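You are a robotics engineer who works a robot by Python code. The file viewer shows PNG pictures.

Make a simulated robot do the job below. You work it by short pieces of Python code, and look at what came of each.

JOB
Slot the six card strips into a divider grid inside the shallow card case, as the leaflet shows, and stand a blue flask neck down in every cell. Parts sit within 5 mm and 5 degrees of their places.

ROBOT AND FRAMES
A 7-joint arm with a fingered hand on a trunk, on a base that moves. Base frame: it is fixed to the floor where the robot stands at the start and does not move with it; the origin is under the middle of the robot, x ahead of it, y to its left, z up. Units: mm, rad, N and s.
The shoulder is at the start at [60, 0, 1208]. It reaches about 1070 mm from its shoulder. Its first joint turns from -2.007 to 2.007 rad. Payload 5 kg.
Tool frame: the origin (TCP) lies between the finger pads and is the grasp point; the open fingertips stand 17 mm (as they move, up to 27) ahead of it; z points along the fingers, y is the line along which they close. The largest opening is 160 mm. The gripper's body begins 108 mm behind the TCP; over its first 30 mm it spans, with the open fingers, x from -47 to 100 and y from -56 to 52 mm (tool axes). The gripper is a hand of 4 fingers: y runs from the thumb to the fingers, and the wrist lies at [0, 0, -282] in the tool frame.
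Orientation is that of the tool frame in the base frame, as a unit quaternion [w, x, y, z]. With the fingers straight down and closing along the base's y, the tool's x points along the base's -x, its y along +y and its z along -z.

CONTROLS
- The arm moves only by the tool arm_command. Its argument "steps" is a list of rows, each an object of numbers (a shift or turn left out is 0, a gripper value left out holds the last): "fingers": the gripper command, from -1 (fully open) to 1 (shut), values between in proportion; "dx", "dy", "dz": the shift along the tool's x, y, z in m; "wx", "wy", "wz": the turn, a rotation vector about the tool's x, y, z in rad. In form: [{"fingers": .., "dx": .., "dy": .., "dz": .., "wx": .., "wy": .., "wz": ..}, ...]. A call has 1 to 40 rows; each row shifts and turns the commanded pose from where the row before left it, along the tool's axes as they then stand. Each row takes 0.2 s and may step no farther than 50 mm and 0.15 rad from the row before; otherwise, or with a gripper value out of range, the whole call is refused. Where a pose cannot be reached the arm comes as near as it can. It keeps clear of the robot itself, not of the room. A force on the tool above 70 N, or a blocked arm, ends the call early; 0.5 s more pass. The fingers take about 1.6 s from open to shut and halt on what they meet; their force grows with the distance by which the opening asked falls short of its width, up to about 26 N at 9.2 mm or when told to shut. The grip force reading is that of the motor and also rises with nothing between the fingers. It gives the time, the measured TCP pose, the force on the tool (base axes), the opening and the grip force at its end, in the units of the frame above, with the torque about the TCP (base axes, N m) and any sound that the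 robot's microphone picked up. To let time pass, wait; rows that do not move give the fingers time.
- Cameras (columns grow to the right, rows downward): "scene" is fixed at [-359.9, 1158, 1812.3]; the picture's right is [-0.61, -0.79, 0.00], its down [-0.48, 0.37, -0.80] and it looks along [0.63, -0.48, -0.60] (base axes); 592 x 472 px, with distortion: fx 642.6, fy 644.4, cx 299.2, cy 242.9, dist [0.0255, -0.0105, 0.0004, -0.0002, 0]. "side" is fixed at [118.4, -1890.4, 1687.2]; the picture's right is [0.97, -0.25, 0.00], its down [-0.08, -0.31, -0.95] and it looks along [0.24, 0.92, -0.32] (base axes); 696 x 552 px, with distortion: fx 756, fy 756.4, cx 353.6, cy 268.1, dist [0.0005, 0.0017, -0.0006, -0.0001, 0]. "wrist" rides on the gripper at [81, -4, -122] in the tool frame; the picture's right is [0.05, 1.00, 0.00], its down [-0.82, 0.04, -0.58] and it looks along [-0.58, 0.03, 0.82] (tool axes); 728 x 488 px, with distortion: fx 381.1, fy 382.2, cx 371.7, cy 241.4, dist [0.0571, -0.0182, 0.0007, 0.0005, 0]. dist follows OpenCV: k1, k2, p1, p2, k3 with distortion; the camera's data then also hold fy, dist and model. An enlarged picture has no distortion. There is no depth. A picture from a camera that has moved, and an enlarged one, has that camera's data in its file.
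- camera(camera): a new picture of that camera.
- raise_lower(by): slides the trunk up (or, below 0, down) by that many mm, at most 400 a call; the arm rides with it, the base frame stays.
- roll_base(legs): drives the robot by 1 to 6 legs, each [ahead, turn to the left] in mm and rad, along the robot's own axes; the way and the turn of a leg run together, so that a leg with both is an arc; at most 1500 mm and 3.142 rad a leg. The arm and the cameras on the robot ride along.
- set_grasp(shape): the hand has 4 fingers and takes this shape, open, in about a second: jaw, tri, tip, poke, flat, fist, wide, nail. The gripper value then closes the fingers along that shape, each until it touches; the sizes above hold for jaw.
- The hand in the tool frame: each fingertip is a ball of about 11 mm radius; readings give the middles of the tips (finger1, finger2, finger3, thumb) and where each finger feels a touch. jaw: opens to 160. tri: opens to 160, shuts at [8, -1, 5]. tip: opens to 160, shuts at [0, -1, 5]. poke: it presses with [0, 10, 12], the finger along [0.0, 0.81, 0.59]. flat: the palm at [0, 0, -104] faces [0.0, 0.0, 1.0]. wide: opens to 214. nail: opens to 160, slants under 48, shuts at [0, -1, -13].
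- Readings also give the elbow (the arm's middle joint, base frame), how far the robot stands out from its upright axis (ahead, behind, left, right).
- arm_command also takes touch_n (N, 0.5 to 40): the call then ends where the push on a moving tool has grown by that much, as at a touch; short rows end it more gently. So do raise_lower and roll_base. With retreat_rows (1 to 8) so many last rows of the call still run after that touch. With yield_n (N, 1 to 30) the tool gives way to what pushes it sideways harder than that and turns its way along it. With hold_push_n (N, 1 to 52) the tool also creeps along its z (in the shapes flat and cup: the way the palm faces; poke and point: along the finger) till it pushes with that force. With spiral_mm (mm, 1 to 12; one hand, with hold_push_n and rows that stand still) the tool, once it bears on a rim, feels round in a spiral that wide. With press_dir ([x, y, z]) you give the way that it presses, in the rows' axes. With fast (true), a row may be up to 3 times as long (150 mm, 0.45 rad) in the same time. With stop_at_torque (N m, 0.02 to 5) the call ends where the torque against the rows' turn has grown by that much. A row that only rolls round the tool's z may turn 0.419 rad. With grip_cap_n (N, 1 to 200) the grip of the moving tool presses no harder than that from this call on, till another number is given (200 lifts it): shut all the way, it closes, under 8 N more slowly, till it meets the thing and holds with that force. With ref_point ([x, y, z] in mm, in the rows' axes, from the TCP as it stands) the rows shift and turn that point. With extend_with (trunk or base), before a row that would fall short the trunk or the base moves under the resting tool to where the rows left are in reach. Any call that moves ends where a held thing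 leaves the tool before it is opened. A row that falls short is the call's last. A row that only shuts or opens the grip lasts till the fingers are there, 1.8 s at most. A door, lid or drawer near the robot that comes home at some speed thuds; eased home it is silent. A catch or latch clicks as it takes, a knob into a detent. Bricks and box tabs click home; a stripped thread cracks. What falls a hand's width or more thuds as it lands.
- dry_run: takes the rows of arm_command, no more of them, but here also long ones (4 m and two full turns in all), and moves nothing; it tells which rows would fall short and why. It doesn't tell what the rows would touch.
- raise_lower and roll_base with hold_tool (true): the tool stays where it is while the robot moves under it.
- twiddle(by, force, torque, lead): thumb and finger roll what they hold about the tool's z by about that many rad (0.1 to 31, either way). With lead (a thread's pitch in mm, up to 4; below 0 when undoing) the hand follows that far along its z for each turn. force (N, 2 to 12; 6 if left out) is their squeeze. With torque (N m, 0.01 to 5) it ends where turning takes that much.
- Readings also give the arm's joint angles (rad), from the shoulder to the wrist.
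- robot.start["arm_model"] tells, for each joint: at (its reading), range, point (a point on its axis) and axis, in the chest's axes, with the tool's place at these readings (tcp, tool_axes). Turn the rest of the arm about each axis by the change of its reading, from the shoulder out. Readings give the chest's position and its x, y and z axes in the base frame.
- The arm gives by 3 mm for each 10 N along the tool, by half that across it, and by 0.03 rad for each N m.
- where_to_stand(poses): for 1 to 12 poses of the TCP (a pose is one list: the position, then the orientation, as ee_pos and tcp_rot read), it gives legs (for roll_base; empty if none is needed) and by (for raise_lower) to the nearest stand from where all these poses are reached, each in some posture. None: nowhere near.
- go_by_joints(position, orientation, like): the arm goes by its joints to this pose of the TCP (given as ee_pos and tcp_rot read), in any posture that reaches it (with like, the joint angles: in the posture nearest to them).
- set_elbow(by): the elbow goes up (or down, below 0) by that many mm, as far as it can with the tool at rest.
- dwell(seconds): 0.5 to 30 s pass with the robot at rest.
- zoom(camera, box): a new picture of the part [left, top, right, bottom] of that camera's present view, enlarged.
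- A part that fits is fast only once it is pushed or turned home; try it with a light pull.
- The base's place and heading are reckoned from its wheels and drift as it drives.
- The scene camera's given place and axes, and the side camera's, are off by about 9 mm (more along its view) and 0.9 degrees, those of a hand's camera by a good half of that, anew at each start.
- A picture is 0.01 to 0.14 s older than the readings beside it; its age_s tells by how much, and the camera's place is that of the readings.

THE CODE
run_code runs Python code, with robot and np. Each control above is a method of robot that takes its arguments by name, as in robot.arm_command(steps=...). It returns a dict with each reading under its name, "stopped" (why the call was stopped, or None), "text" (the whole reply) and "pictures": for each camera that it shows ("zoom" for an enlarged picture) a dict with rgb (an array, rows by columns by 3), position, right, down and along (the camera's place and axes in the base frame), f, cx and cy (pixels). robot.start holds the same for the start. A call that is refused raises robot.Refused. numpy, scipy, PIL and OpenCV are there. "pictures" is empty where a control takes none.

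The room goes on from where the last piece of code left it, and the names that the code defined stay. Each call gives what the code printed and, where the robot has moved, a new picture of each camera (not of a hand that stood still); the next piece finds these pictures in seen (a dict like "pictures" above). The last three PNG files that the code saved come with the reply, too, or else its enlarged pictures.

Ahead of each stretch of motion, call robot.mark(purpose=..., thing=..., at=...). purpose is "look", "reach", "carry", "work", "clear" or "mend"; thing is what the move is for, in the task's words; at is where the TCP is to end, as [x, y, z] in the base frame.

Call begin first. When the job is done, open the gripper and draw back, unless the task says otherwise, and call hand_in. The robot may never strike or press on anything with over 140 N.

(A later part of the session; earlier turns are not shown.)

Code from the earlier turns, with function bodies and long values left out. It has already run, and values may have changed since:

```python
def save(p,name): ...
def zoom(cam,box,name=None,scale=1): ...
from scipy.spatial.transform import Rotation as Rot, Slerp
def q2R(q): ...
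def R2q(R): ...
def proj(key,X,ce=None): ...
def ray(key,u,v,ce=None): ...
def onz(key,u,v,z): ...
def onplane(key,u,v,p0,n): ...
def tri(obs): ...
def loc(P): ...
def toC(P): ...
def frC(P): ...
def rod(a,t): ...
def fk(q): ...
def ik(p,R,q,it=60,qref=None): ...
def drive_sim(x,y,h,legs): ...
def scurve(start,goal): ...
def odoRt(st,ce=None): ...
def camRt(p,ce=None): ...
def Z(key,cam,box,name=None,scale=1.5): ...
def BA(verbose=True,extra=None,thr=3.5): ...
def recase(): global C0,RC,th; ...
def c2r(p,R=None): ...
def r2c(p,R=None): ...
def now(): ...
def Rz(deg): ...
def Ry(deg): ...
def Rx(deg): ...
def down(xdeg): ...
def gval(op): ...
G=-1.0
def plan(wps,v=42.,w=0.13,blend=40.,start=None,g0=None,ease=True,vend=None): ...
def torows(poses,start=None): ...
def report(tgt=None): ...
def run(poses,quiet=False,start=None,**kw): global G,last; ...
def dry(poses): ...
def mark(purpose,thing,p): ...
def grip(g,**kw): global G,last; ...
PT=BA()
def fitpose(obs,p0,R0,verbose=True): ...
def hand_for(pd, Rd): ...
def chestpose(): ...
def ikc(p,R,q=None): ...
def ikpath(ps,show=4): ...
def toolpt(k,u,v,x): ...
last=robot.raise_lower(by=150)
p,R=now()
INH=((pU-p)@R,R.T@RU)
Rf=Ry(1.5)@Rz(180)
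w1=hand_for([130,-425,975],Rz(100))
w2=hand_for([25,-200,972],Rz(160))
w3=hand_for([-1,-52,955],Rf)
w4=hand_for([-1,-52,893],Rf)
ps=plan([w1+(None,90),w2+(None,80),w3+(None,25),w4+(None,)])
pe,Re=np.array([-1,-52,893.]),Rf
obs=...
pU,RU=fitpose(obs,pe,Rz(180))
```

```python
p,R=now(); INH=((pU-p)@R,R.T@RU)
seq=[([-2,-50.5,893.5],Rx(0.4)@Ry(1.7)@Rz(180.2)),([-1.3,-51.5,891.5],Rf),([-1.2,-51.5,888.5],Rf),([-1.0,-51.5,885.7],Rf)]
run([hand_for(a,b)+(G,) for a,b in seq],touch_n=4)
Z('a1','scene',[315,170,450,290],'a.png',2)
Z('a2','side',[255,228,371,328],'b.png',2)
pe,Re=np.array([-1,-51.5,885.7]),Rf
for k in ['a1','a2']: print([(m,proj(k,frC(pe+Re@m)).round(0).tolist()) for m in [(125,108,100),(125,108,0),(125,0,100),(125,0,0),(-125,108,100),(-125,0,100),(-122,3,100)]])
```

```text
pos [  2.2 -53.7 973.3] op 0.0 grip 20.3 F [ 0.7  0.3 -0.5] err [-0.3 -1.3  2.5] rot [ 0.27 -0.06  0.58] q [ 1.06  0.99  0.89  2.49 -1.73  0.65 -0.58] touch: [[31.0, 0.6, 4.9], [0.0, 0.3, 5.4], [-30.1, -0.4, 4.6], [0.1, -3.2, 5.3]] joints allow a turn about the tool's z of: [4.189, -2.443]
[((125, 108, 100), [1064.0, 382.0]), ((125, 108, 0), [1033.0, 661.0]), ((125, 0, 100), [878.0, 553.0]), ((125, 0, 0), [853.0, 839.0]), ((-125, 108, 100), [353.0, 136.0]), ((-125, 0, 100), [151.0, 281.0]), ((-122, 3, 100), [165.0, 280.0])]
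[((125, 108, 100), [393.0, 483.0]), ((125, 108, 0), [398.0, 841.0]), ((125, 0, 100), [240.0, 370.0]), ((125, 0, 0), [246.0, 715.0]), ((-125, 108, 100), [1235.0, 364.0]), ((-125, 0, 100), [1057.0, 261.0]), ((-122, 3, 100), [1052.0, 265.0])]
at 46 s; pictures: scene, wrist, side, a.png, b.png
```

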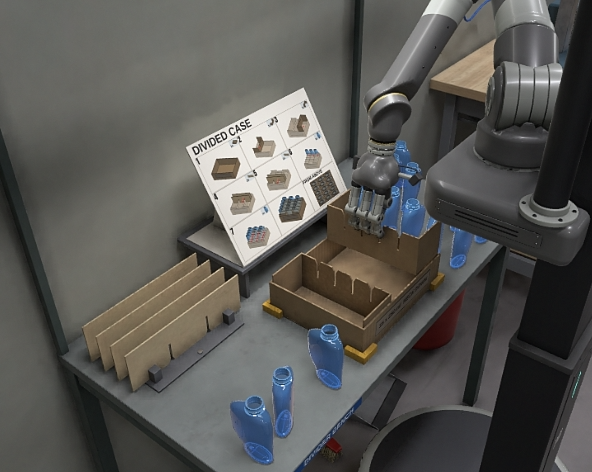

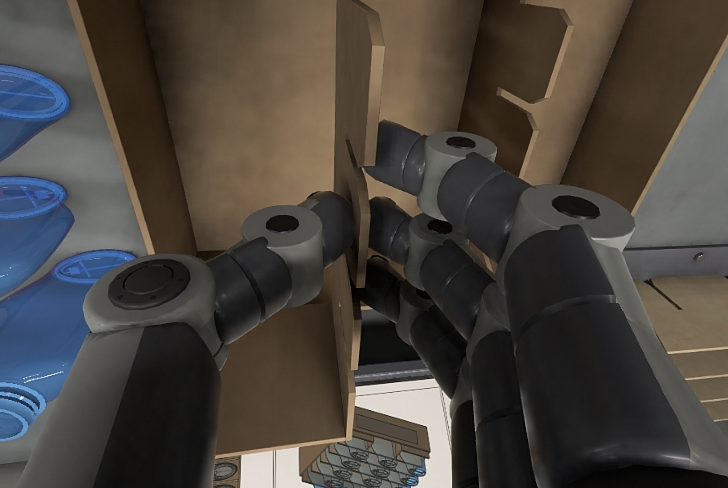

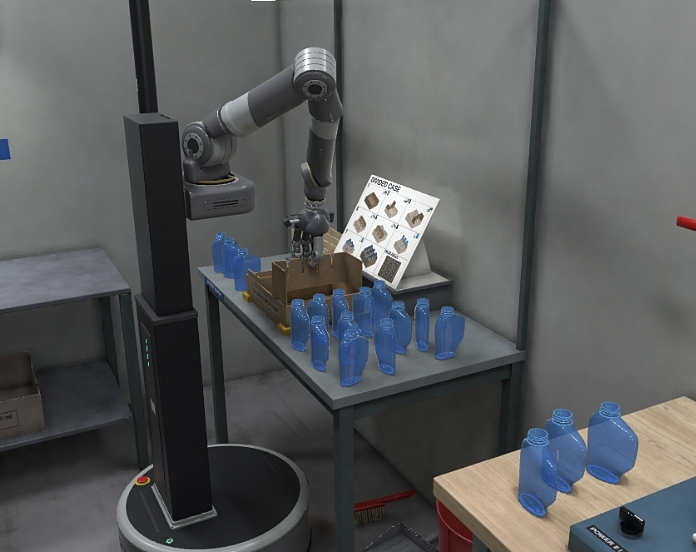

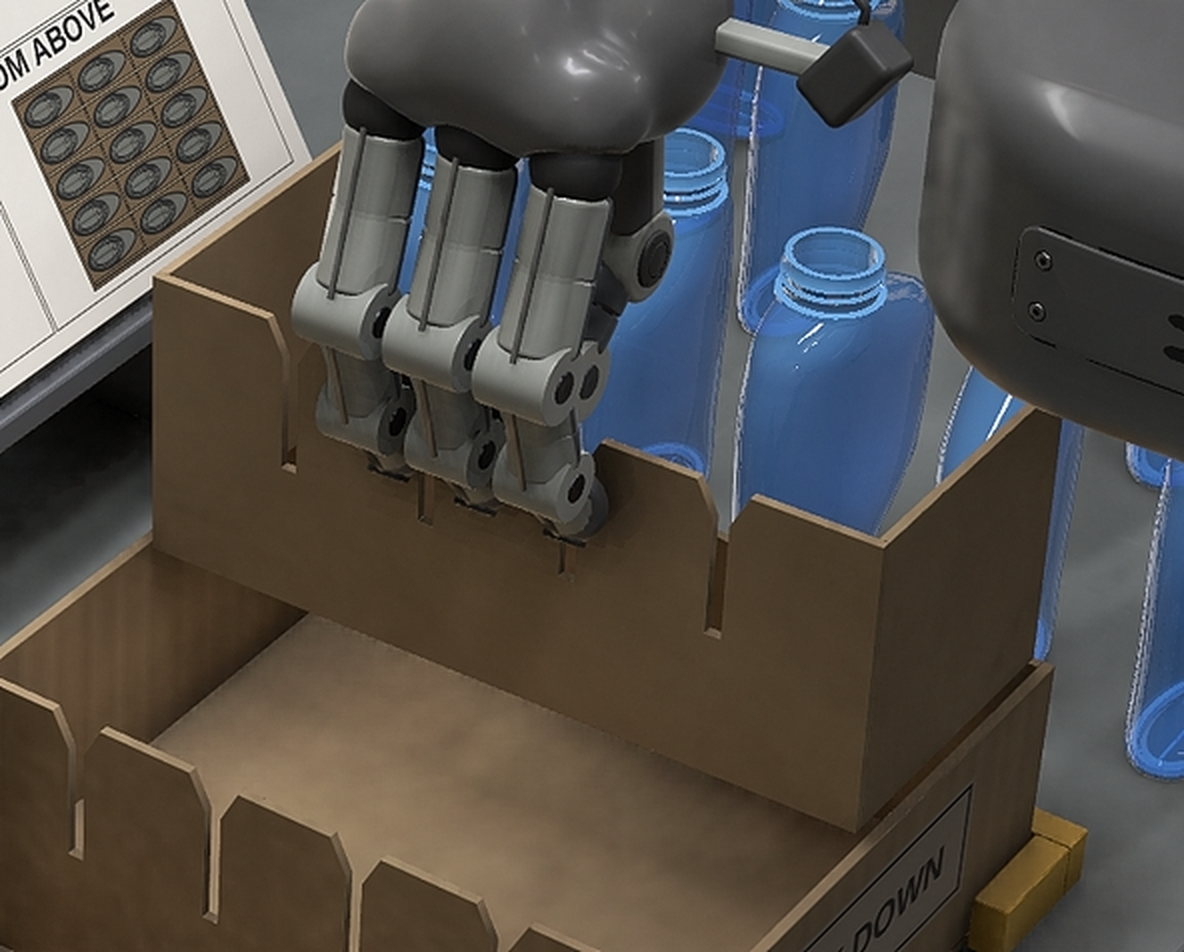

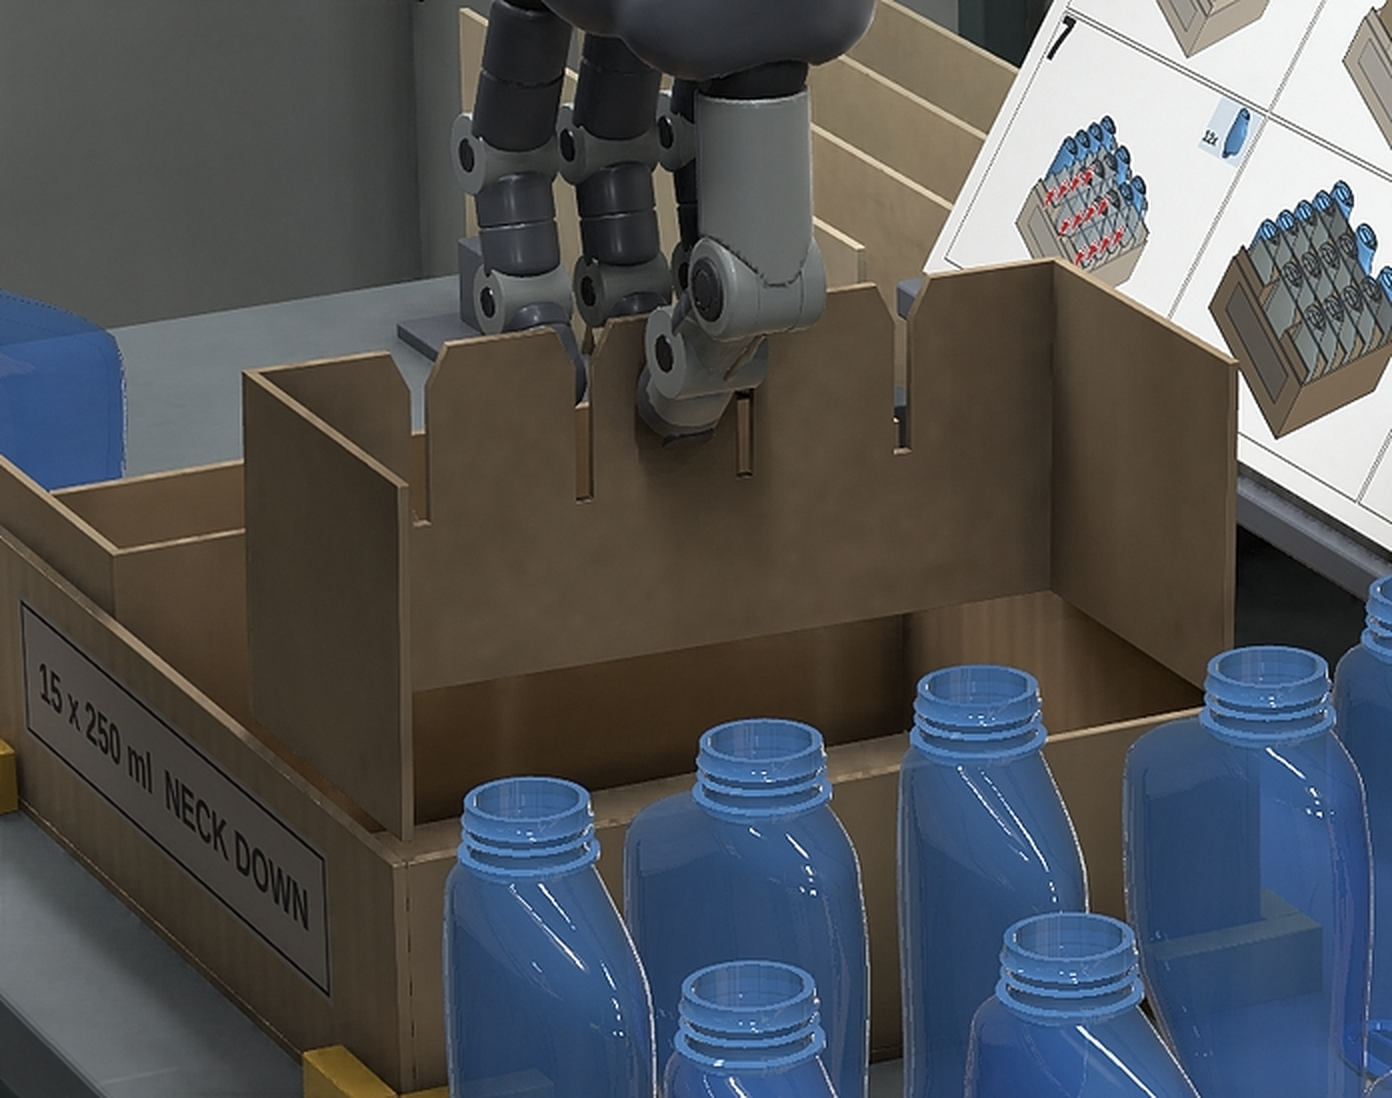

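```python
obs=[('a1',883,549,(125,0,100)),('a1',857,834,(125,0,0)),('a1',153,277,(-125,0,100)),('a1',153,548,(-125,0,0)),('a1',1034,658,(125,108,0)),
('a2',398,486,(125,108,100)),('a2',403,841,(125,108,0)),('a2',243,372,(125,0,100)),('a2',1239,363,(-125,108,100)),('a2',1050,590,(-122,3,0)),('a2',1055,264,(-122,3,100))]
pU,RU=fitpose(obs,pe,Rz(180))
for m in [(125,0,0),(125,108,0),(-125,0,0),(-125,108,0)]: print(m,pU+RU@m)
```

```text
fit p [ -0.72 -52.77 886.48] rot [0.28 1.31 0.26] res [-0. -1. -2.  0.  0. -0.  1.  1. -0. -0.  0. -0. -0.  2.  0. -1. -0. -1.  0.  3. -1. -2.]
(125, 0, 0) [-125.69  -53.34  889.34]
(125, 108, 0) [-125.21 -161.34  888.8 ]
(-125, 0, 0) [124.24 -52.19 883.61]
(-125, 108, 0) [ 124.73 -160.19  883.08]
at 46 s; pictures: none, as the robot has not moved
```

```python
p,R=now(); INH=((pU-p)@R,R.T@RU)
seq=[([-0.1,-52,885.5],Ry(1.3)@Rz(180.1)),([0.4,-51.8,884.5],Ry(1.3)@Rz(180)),([0.5,-51.8,882.5],Ry(1.2)@Rz(180)),([0.4,-51.8,880.5],Ry(0.9)@Rz(180)),([0.2,-51.8,878],Ry(0.5)@Rz(180)),([0,-52,874],Ry(0.1)@Rz(180))]
seq+=[([-0.1,-52-min(1,i/4),874-8*i],Rz(180)) for i in range(1,10)]
run([hand_for(a,b)+(G,) for a,b in seq],touch_n=4.5)
Z('a1','scene',[300,205,450,325],'a.png',2)
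Z('a2','side',[245,235,361,335],'b.png',1.5)
```

```text
pos [  0.2 -53.9 888.9] op 0.0 grip 19.9 F [ 0.  -0.3  1.2] err [-0.6 -0.4  0. ] rot [-0.3  0.4 -0.4] q [ 0.97  1.22  0.71  2.4  -2.15  0.68 -0.32] STOPPED: stopped in row 15: the force on the tool changed by as much as was asked; the commanded pose now lies on the row's line, as far along as the tool got touch: [[30.6, 0.5, 3.6], [-0.1, 1.0, 4.6], [-30.2, -0.4, 5.4], [0.6, -4.0, 4.4]] joints allow a turn about the tool's z of: [3.491, -3.84] stopped in row 15: the force on the tool changed by as much as was asked; the commanded pose now lies on the row's line, as far along as the tool got
at 51 s; pictures: scene, wrist, side, a.png, b.png
```

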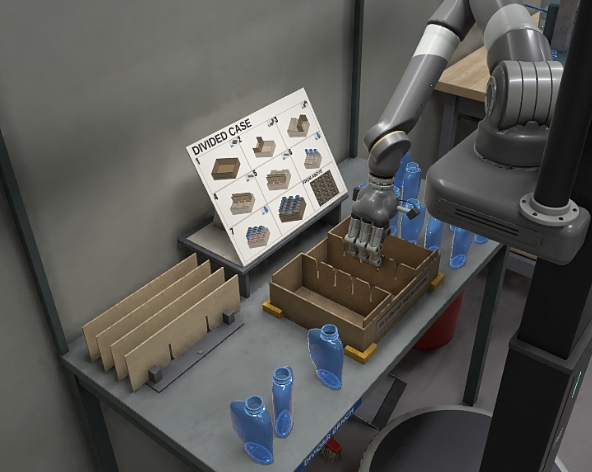

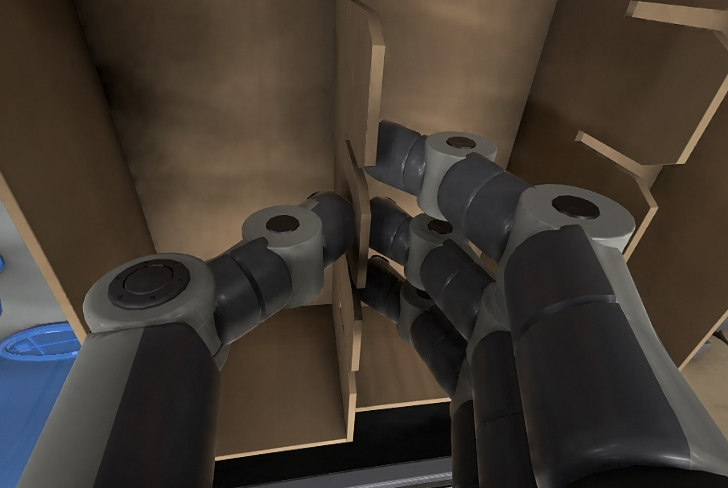

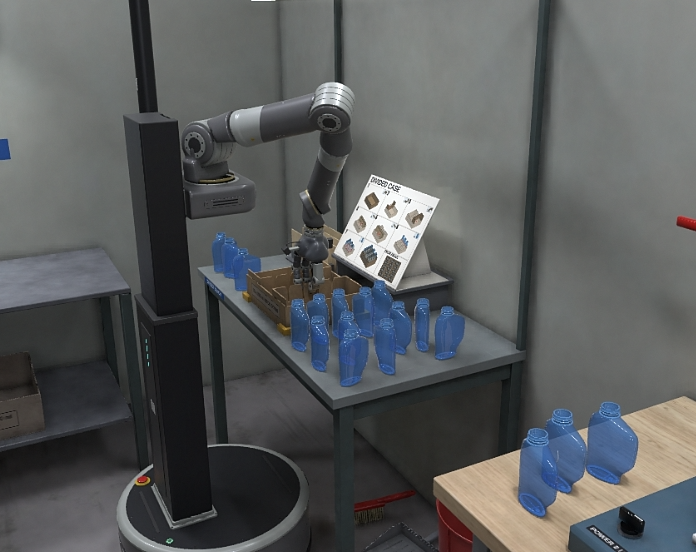

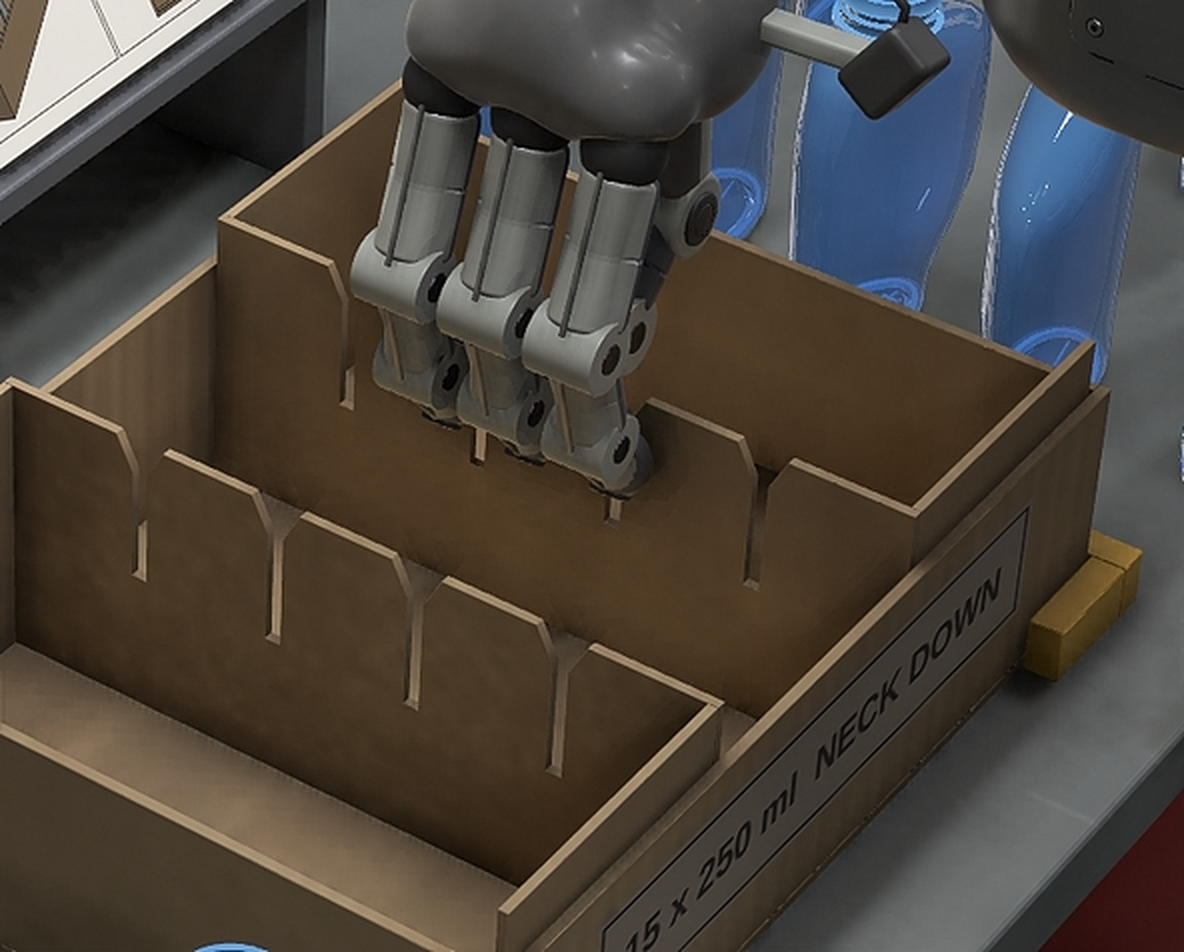

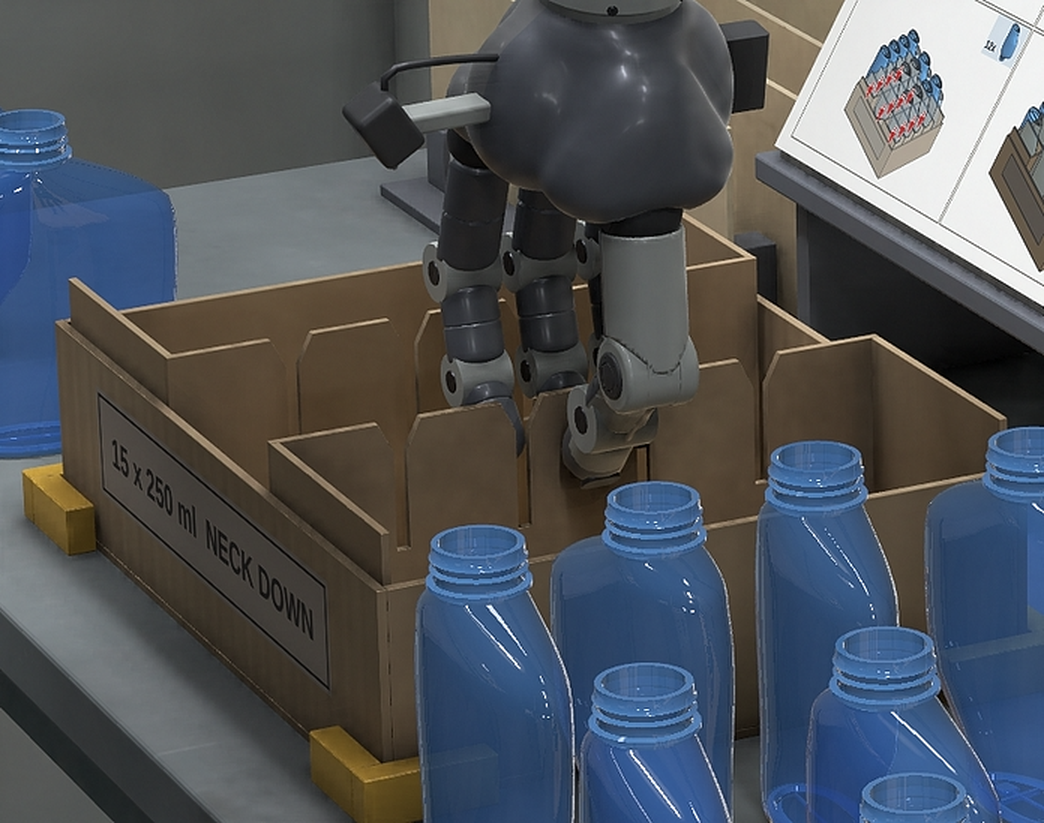

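```python
obs=[('a1',918,519,(125,0,100)),('a1',218,219,(-125,0,100)),('a1',1094,343,(125,108,100)),('a2',268,441,(125,0,100)),('a2',383,536,(125,108,100)),('a2',873,335,(-125,0,100)),('a2',1007,419,(-125,108,100))]
fitpose(obs,np.array([0,-53,804.]),Rz(180))
zs=(toC(PT['s4_l'])[2]); print(zs)
L=[toC(onz('u3',u,v,zs)) for u,v in [(545,521),(396,420),(254,323),(117,228)]]
Rr=[toC(onz('k3',u,v,zs)) for u,v in [(861,413),(691,326),(526,241),(366,158)]]
SC=[(a+b)/2+[1.5,0,0] for a,b in zip(L,Rr)]; print(SC,[np.linalg.norm(a-b) for a,b in zip(L,Rr)])
RS=Ry(-8.5)@down(90)
def reach_strip(i,via):
    c=SC[i]; p,R=now()
    return plan(via+[([c[0]-8,c[1]-15,985],RS,gval(15),40),([c[0]+0.5,c[1],932],RS,gval(14))],g0=gval(20))
p,R=now()
ps=reach_strip(3,[(p+[0,-4,55],None,gval(20),25),([70,120,985],Ry(-5)@Rx(3)@down(135),None,100)])
ikpath(ps,5)
mark('clear','right U-shaped card strip',p+[0,-4,55])
grip(gval(20))
mark('reach','flat card strip',[SC[3][0],SC[3][1],899])
run(ps)
Z('w8','wrist',[100,0,640,488],'a.png',2)
```

```text
fit p [ -0.56 -52.38 803.75] rot [ 0.2  -0.04  0.14] res [-1. -2. -0.  1.  1. -0.  0.  2. -1.  0.  0. -1. -1.  0.]
906.4960201079668
[array([186.75, 370.47, 906.5 ]), array([231.76, 370.57, 906.5 ]), array([276.67, 370.54, 906.5 ]), array([321.79, 370.31, 906.5 ])] [np.float64(322.204442301362), np.float64(322.2802747083475), np.float64(322.35096318228364), np.float64(322.2989979430279)]
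0 [  0. -55. 902.] [ 0.98  1.18  0.73  2.42 -2.1   0.67 -0.34] 0.0
5 [ 42.  48. 968.] [ 0.8   1.18  1.03  2.44 -2.06  0.96  0.27] 0.0
10 [147. 194. 985.] [ 0.4   1.32  1.16  2.02 -1.98  1.24  0.74] 0.0
15 [289. 332. 985.] [-0.02  1.46  1.18  1.29 -1.89  1.39  0.83] 0.0001
18 [322. 370. 932.] [-0.19  1.59  1.16  0.95 -1.87  1.37  0.78] 0.0
pos [  0.3 -53.8 888.8] op 19.8 grip 0.0 F [-0.5 -0.7  0.1] q [ 0.97  1.22  0.71  2.4  -2.15  0.68 -0.32] mean force: [-0.17, -0.05, 0.78] joints allow a turn about the tool's z of: [3.491, -3.84]
pos [322.4 369.4 934. ] op 14.0 grip 0.1 F [0.5 0.6 0.9] err [ 0.1 -0.9  2. ] rot [ 0.03 -0.18 -0.14] q [-0.18  1.58  1.15  0.97 -1.86  1.37  0.79] joints allow a turn about the tool's z of: [2.269, -3.665]
at 56 s; pictures: scene, wrist, side, a.png
```

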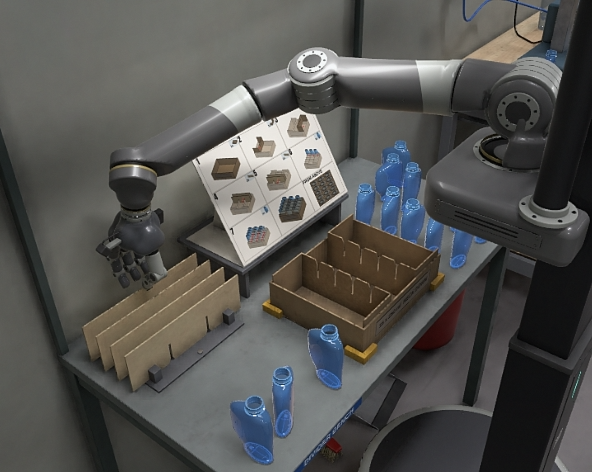

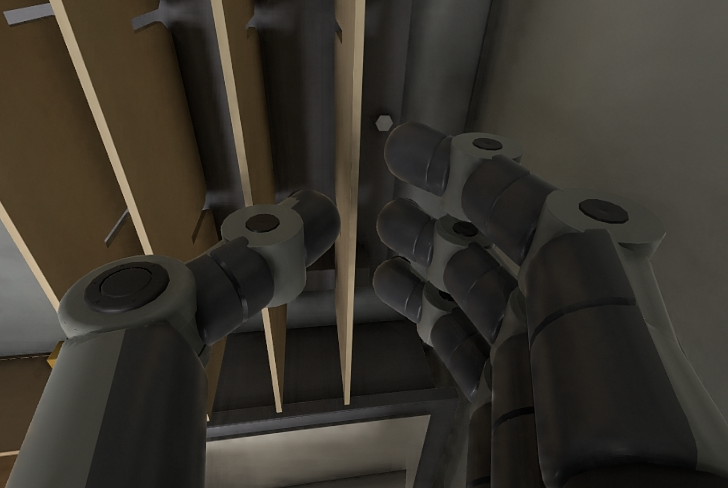

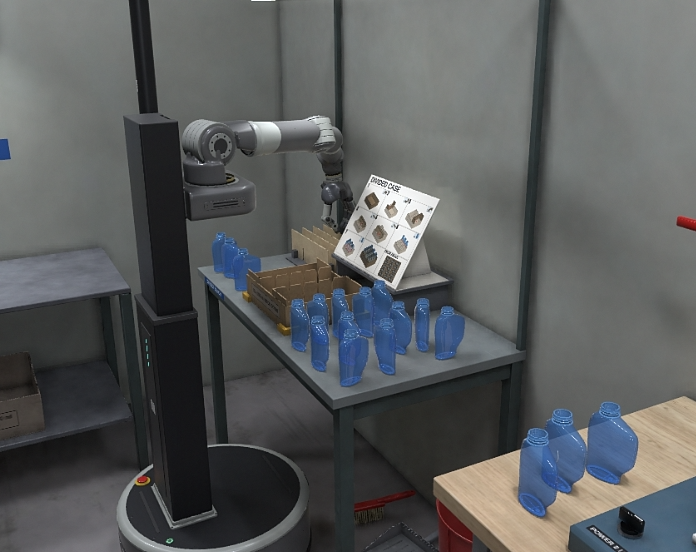

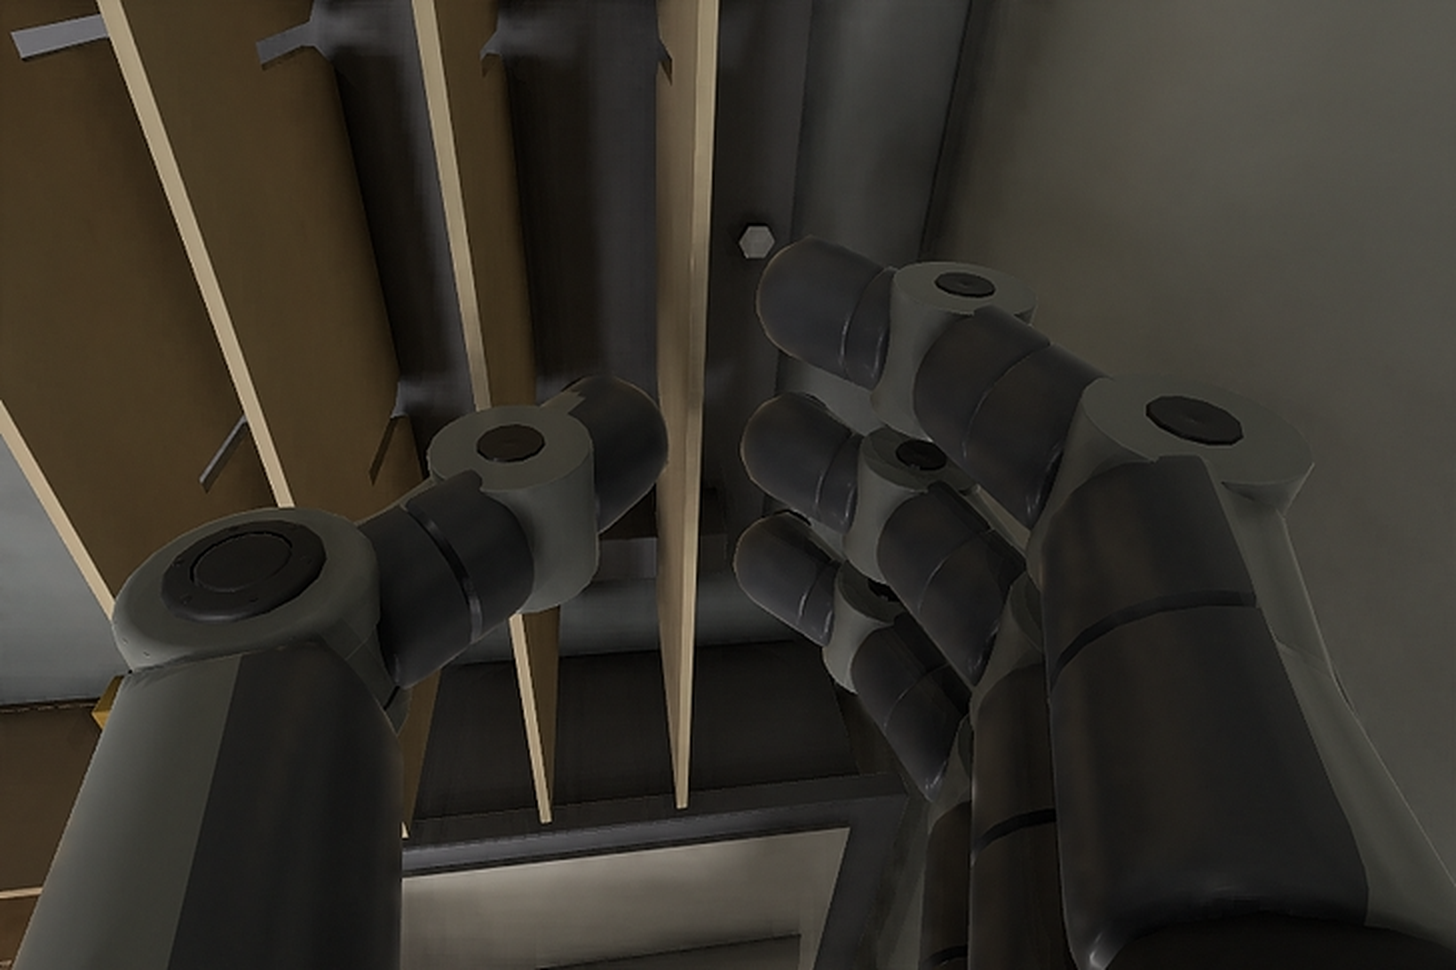

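```python
e1,e2=toC(onz('w8',682,807,zs)),toC(onz('w8',708,0,zs)); print(e1,e2,toC(onz('w8',546,822,zs)), r2c(last['elbow']))
p,R=now()
xs=e1[0]+(e2[0]-e1[0])*(370-e1[1])/(e2[1]-e1[1]); print(xs)
run(plan([([xs+0.4,e1[1]+161.1,900],RS,None)],v=12,ease=False),touch_n=4)
if not last['stopped']:
    grip(1,grip_cap_n=20); print(last['fingertips'])
    mark('carry','flat card strip',[74,0,898])
    p,R=now()
    run(plan([(p+[0,0,118],None,None)],v=30))
    Z('t2','scene',[60,200,220,370],'a.png',2)
    Z('w9','wrist',[200,0,560,488],'b.png',1.5)
```

```text
[322.47 212.42 906.5 ] [322.42 441.44 906.5 ] [278.23 212.   906.5 ] [  80.83   50.79 1339.7 ]
322.4324911896656
pos [322.8 374.4 899.1] op 14.0 grip 0.1 F [0.1 0.5 0.4] err [-0.1  0.9 -0.9] rot [ 0.02 -0.17  0.02] q [-0.23  1.64  1.13  0.89 -1.85  1.32  0.78] joints allow a turn about the tool's z of: [2.269, -3.665]
pos [322.8 374.3 899.4] op 0.0 grip 19.8 F [0.8 0.5 0.2] q [-0.22  1.63  1.13  0.89 -1.85  1.32  0.78] mean force: [0.24, -0.06, 0.26] touch: [[30.2, -0.4, 6.2], [0.4, 0.8, 6.0], [-30.7, 0.8, 5.0], [0.4, -2.7, 5.8]] joints allow a turn about the tool's z of: [2.269, -3.665]
[[29.8, 9.4, 7.1], [0.5, 10.5, 6.0], [-30.0, 9.2, 6.1], [-0.4, -12.9, 3.7]]
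pos [ 322.3  376.9 1018.7] op 0.0 grip 20.4 F [ 0.7  0.2 -0.3] err [-0.5  2.6  1.3] rot [-0.15  0.18  0.08] q [-0.17  1.46  1.18  1.02 -1.83  1.48  0.74] touch: [[29.9, 1.0, 5.0], [0.2, 0.9, 3.9], [-30.2, 1.0, 5.1], [0.7, -2.0, 5.1]] joints allow a turn about the tool's z of: [2.269, -3.665]
at 61 s; pictures: scene, wrist, side, a.png, b.png
```

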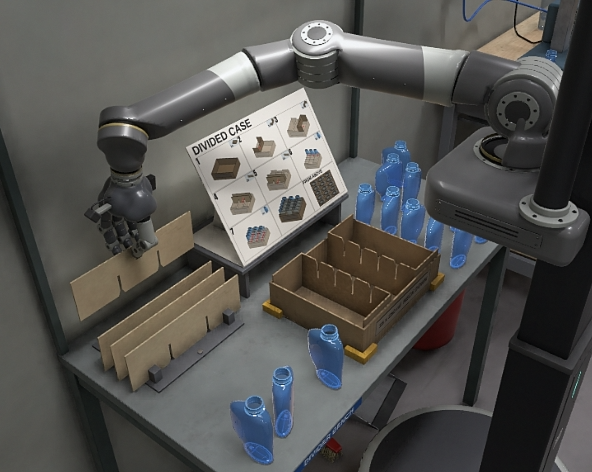

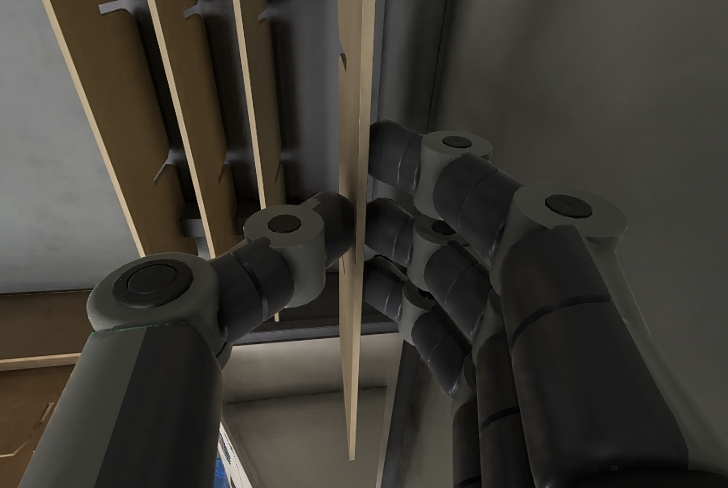

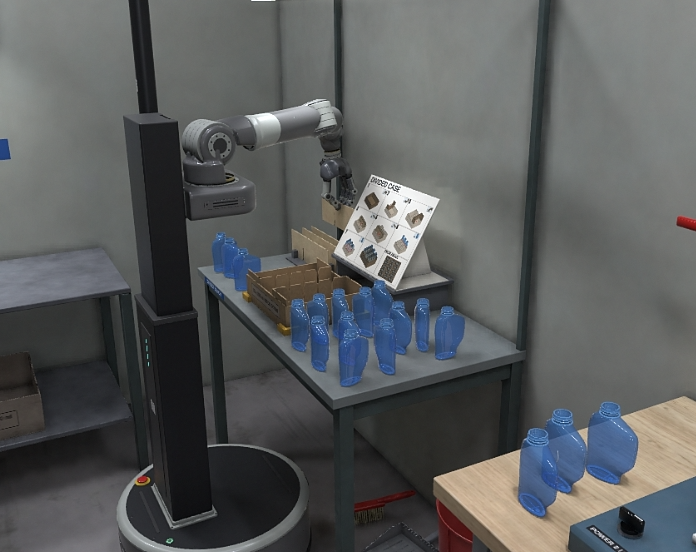

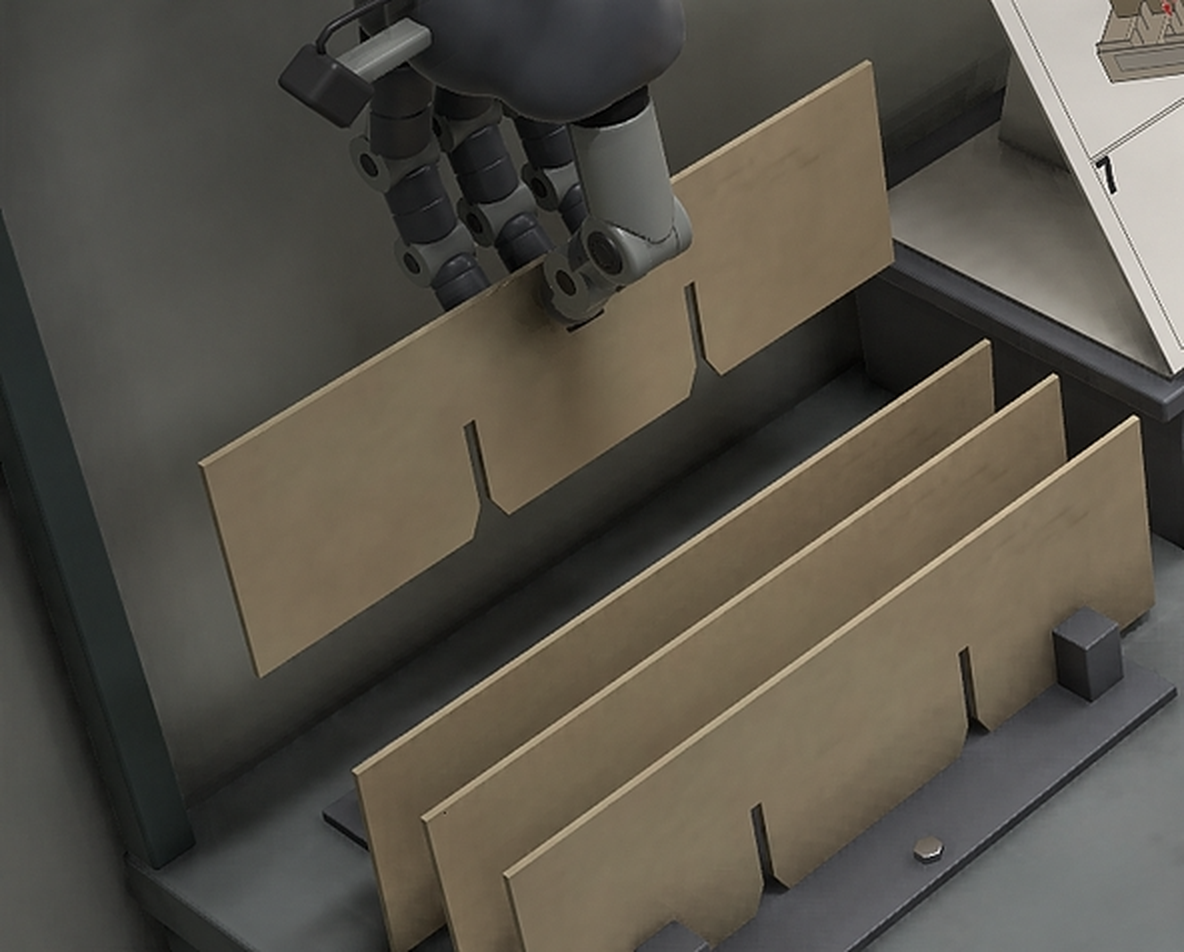

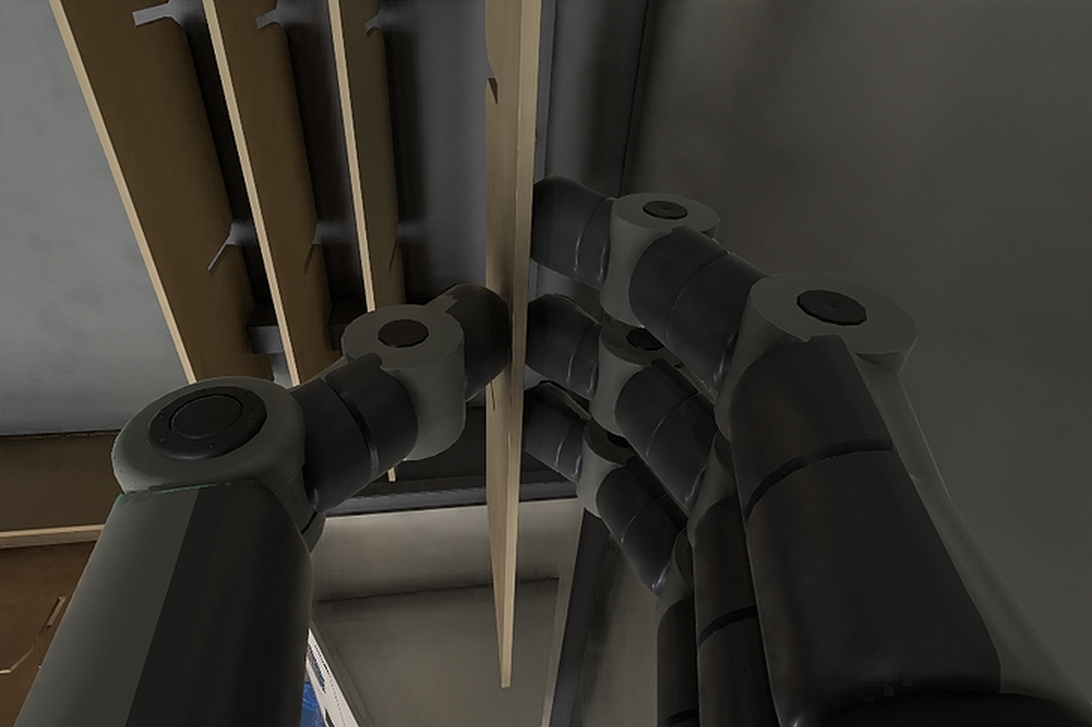

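```python
SL=161.1
obs=[('t2',205,468,(-1.5,SL,100)),('t2',260,679,(-1.5,SL,0)),('t2',873,65,(-1.5,-SL,100)),('t2',894,261,(-1.5,-SL,0))]
pS,RSs=fitpose(obs,np.array([322,372,925.]),np.eye(3))
p,R=now(); INH=((np.array([322.0,373,925.5])-p)@R,R.T)
def carry_strip(xs,z=908,y=0):
    p,R=now(); ps_=p+R@INH[0]
    w1=hand_for([min(ps_[0]-20,110),ps_[1]-15,930],np.eye(3)); w2=hand_for([xs,y+10,935],Rx(-0.5)); w3=hand_for([xs,y,z],Rx(-1.0))
    return plan([w1+(None,110),w2+(None,25),w3+(None,)])
ps=carry_strip(73.7); ikpath(ps,5)
print([(pp+RR@(INH[0]+INH[1]@np.array([0,-SL,0]))).round(0).tolist() for pp,RR,g in ps])
```

```text
fit p [324.31 370.16 923.67] rot [ 0.07 -1.72  0.52] res [ 0.  0. -0. -0. -0. -1.  0.  1.]
0 [ 309.  376. 1019.] [-0.15  1.44  1.19  1.09 -1.84  1.47  0.79] 0.0
5 [ 134.  336. 1023.] [ 0.04  1.33  1.23  1.78 -1.96  1.44  1.31] 0.0
10 [  88.  149. 1026.] [ 0.52  1.22  1.25  2.28 -2.04  1.34  1.38] 0.0
15 [  74.    6. 1001.] [ 0.89  1.18  1.15  2.45 -2.13  1.19  1.26] 0.0
[[309.0, 211.0, 926.0], [283.0, 209.0, 926.0], [244.0, 206.0, 927.0], [204.0, 203.0, 928.0], [167.0, 192.0, 929.0], [134.0, 171.0, 930.0], [112.0, 139.0, 931.0], [101.0, 101.0, 932.0], [96.0, 62.0, 932.0], [92.0, 23.0, 933.0], [88.0, -17.0, 934.0], [84.0, -56.0, 935.0], [80.0, -95.0, 935.0], [75.0, -134.0, 935.0], [74.0, -156.0, 922.0], [74.0, -161.0, 911.0]]
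at 61 s; pictures: none, as the robot has not moved
```

```python
run(ps)
def look_strip(xs,z=908):
    c=proj('z5',frC([xs,0,z+50]))
    Z('a1','scene',[268,175,418,305],'a.png',2)
    Z('a2','side',[262,222,378,322],'b.png',2)
    pe=np.array([xs,0,z]);Re=Rx(-1)
    for k in ['a1','a2']: print([(m,proj(k,frC(pe+Re@m)).round(0).tolist()) for m in [(-1.5,SL,100),(-1.5,SL,0),(-1.5,-SL,100),(-1.5,-SL,0)]])
look_strip(73.7)
```

```text
pos [ 74.9   2.9 999.8] op 0.0 grip 19.3 F [-0.2  0.   0.7] err [ 0.9 -2.6 -1.3] rot [0.23 0.02 0.42] q [ 0.91  1.19  1.15  2.45 -2.14  1.2   1.24] touch: [[29.7, 1.0, 5.8], [0.0, 1.2, 4.3], [-30.8, 0.2, 4.8], [0.5, -2.3, 5.7]] joints allow a turn about the tool's z of: [2.269, -5.934]
[((-1.5, 161.1, 100), [191.0, 533.0]), ((-1.5, 161.1, 0), [202.0, 796.0]), ((-1.5, -161.1, 100), [799.0, 66.0]), ((-1.5, -161.1, 0), [786.0, 314.0])]
[((-1.5, 161.1, 100), [500.0, 96.0]), ((-1.5, 161.1, 0), [512.0, 411.0]), ((-1.5, -161.1, 100), [981.0, 360.0]), ((-1.5, -161.1, 0), [988.0, 708.0])]
at 64 s; pictures: scene, wrist, side, a.png, b.png
```

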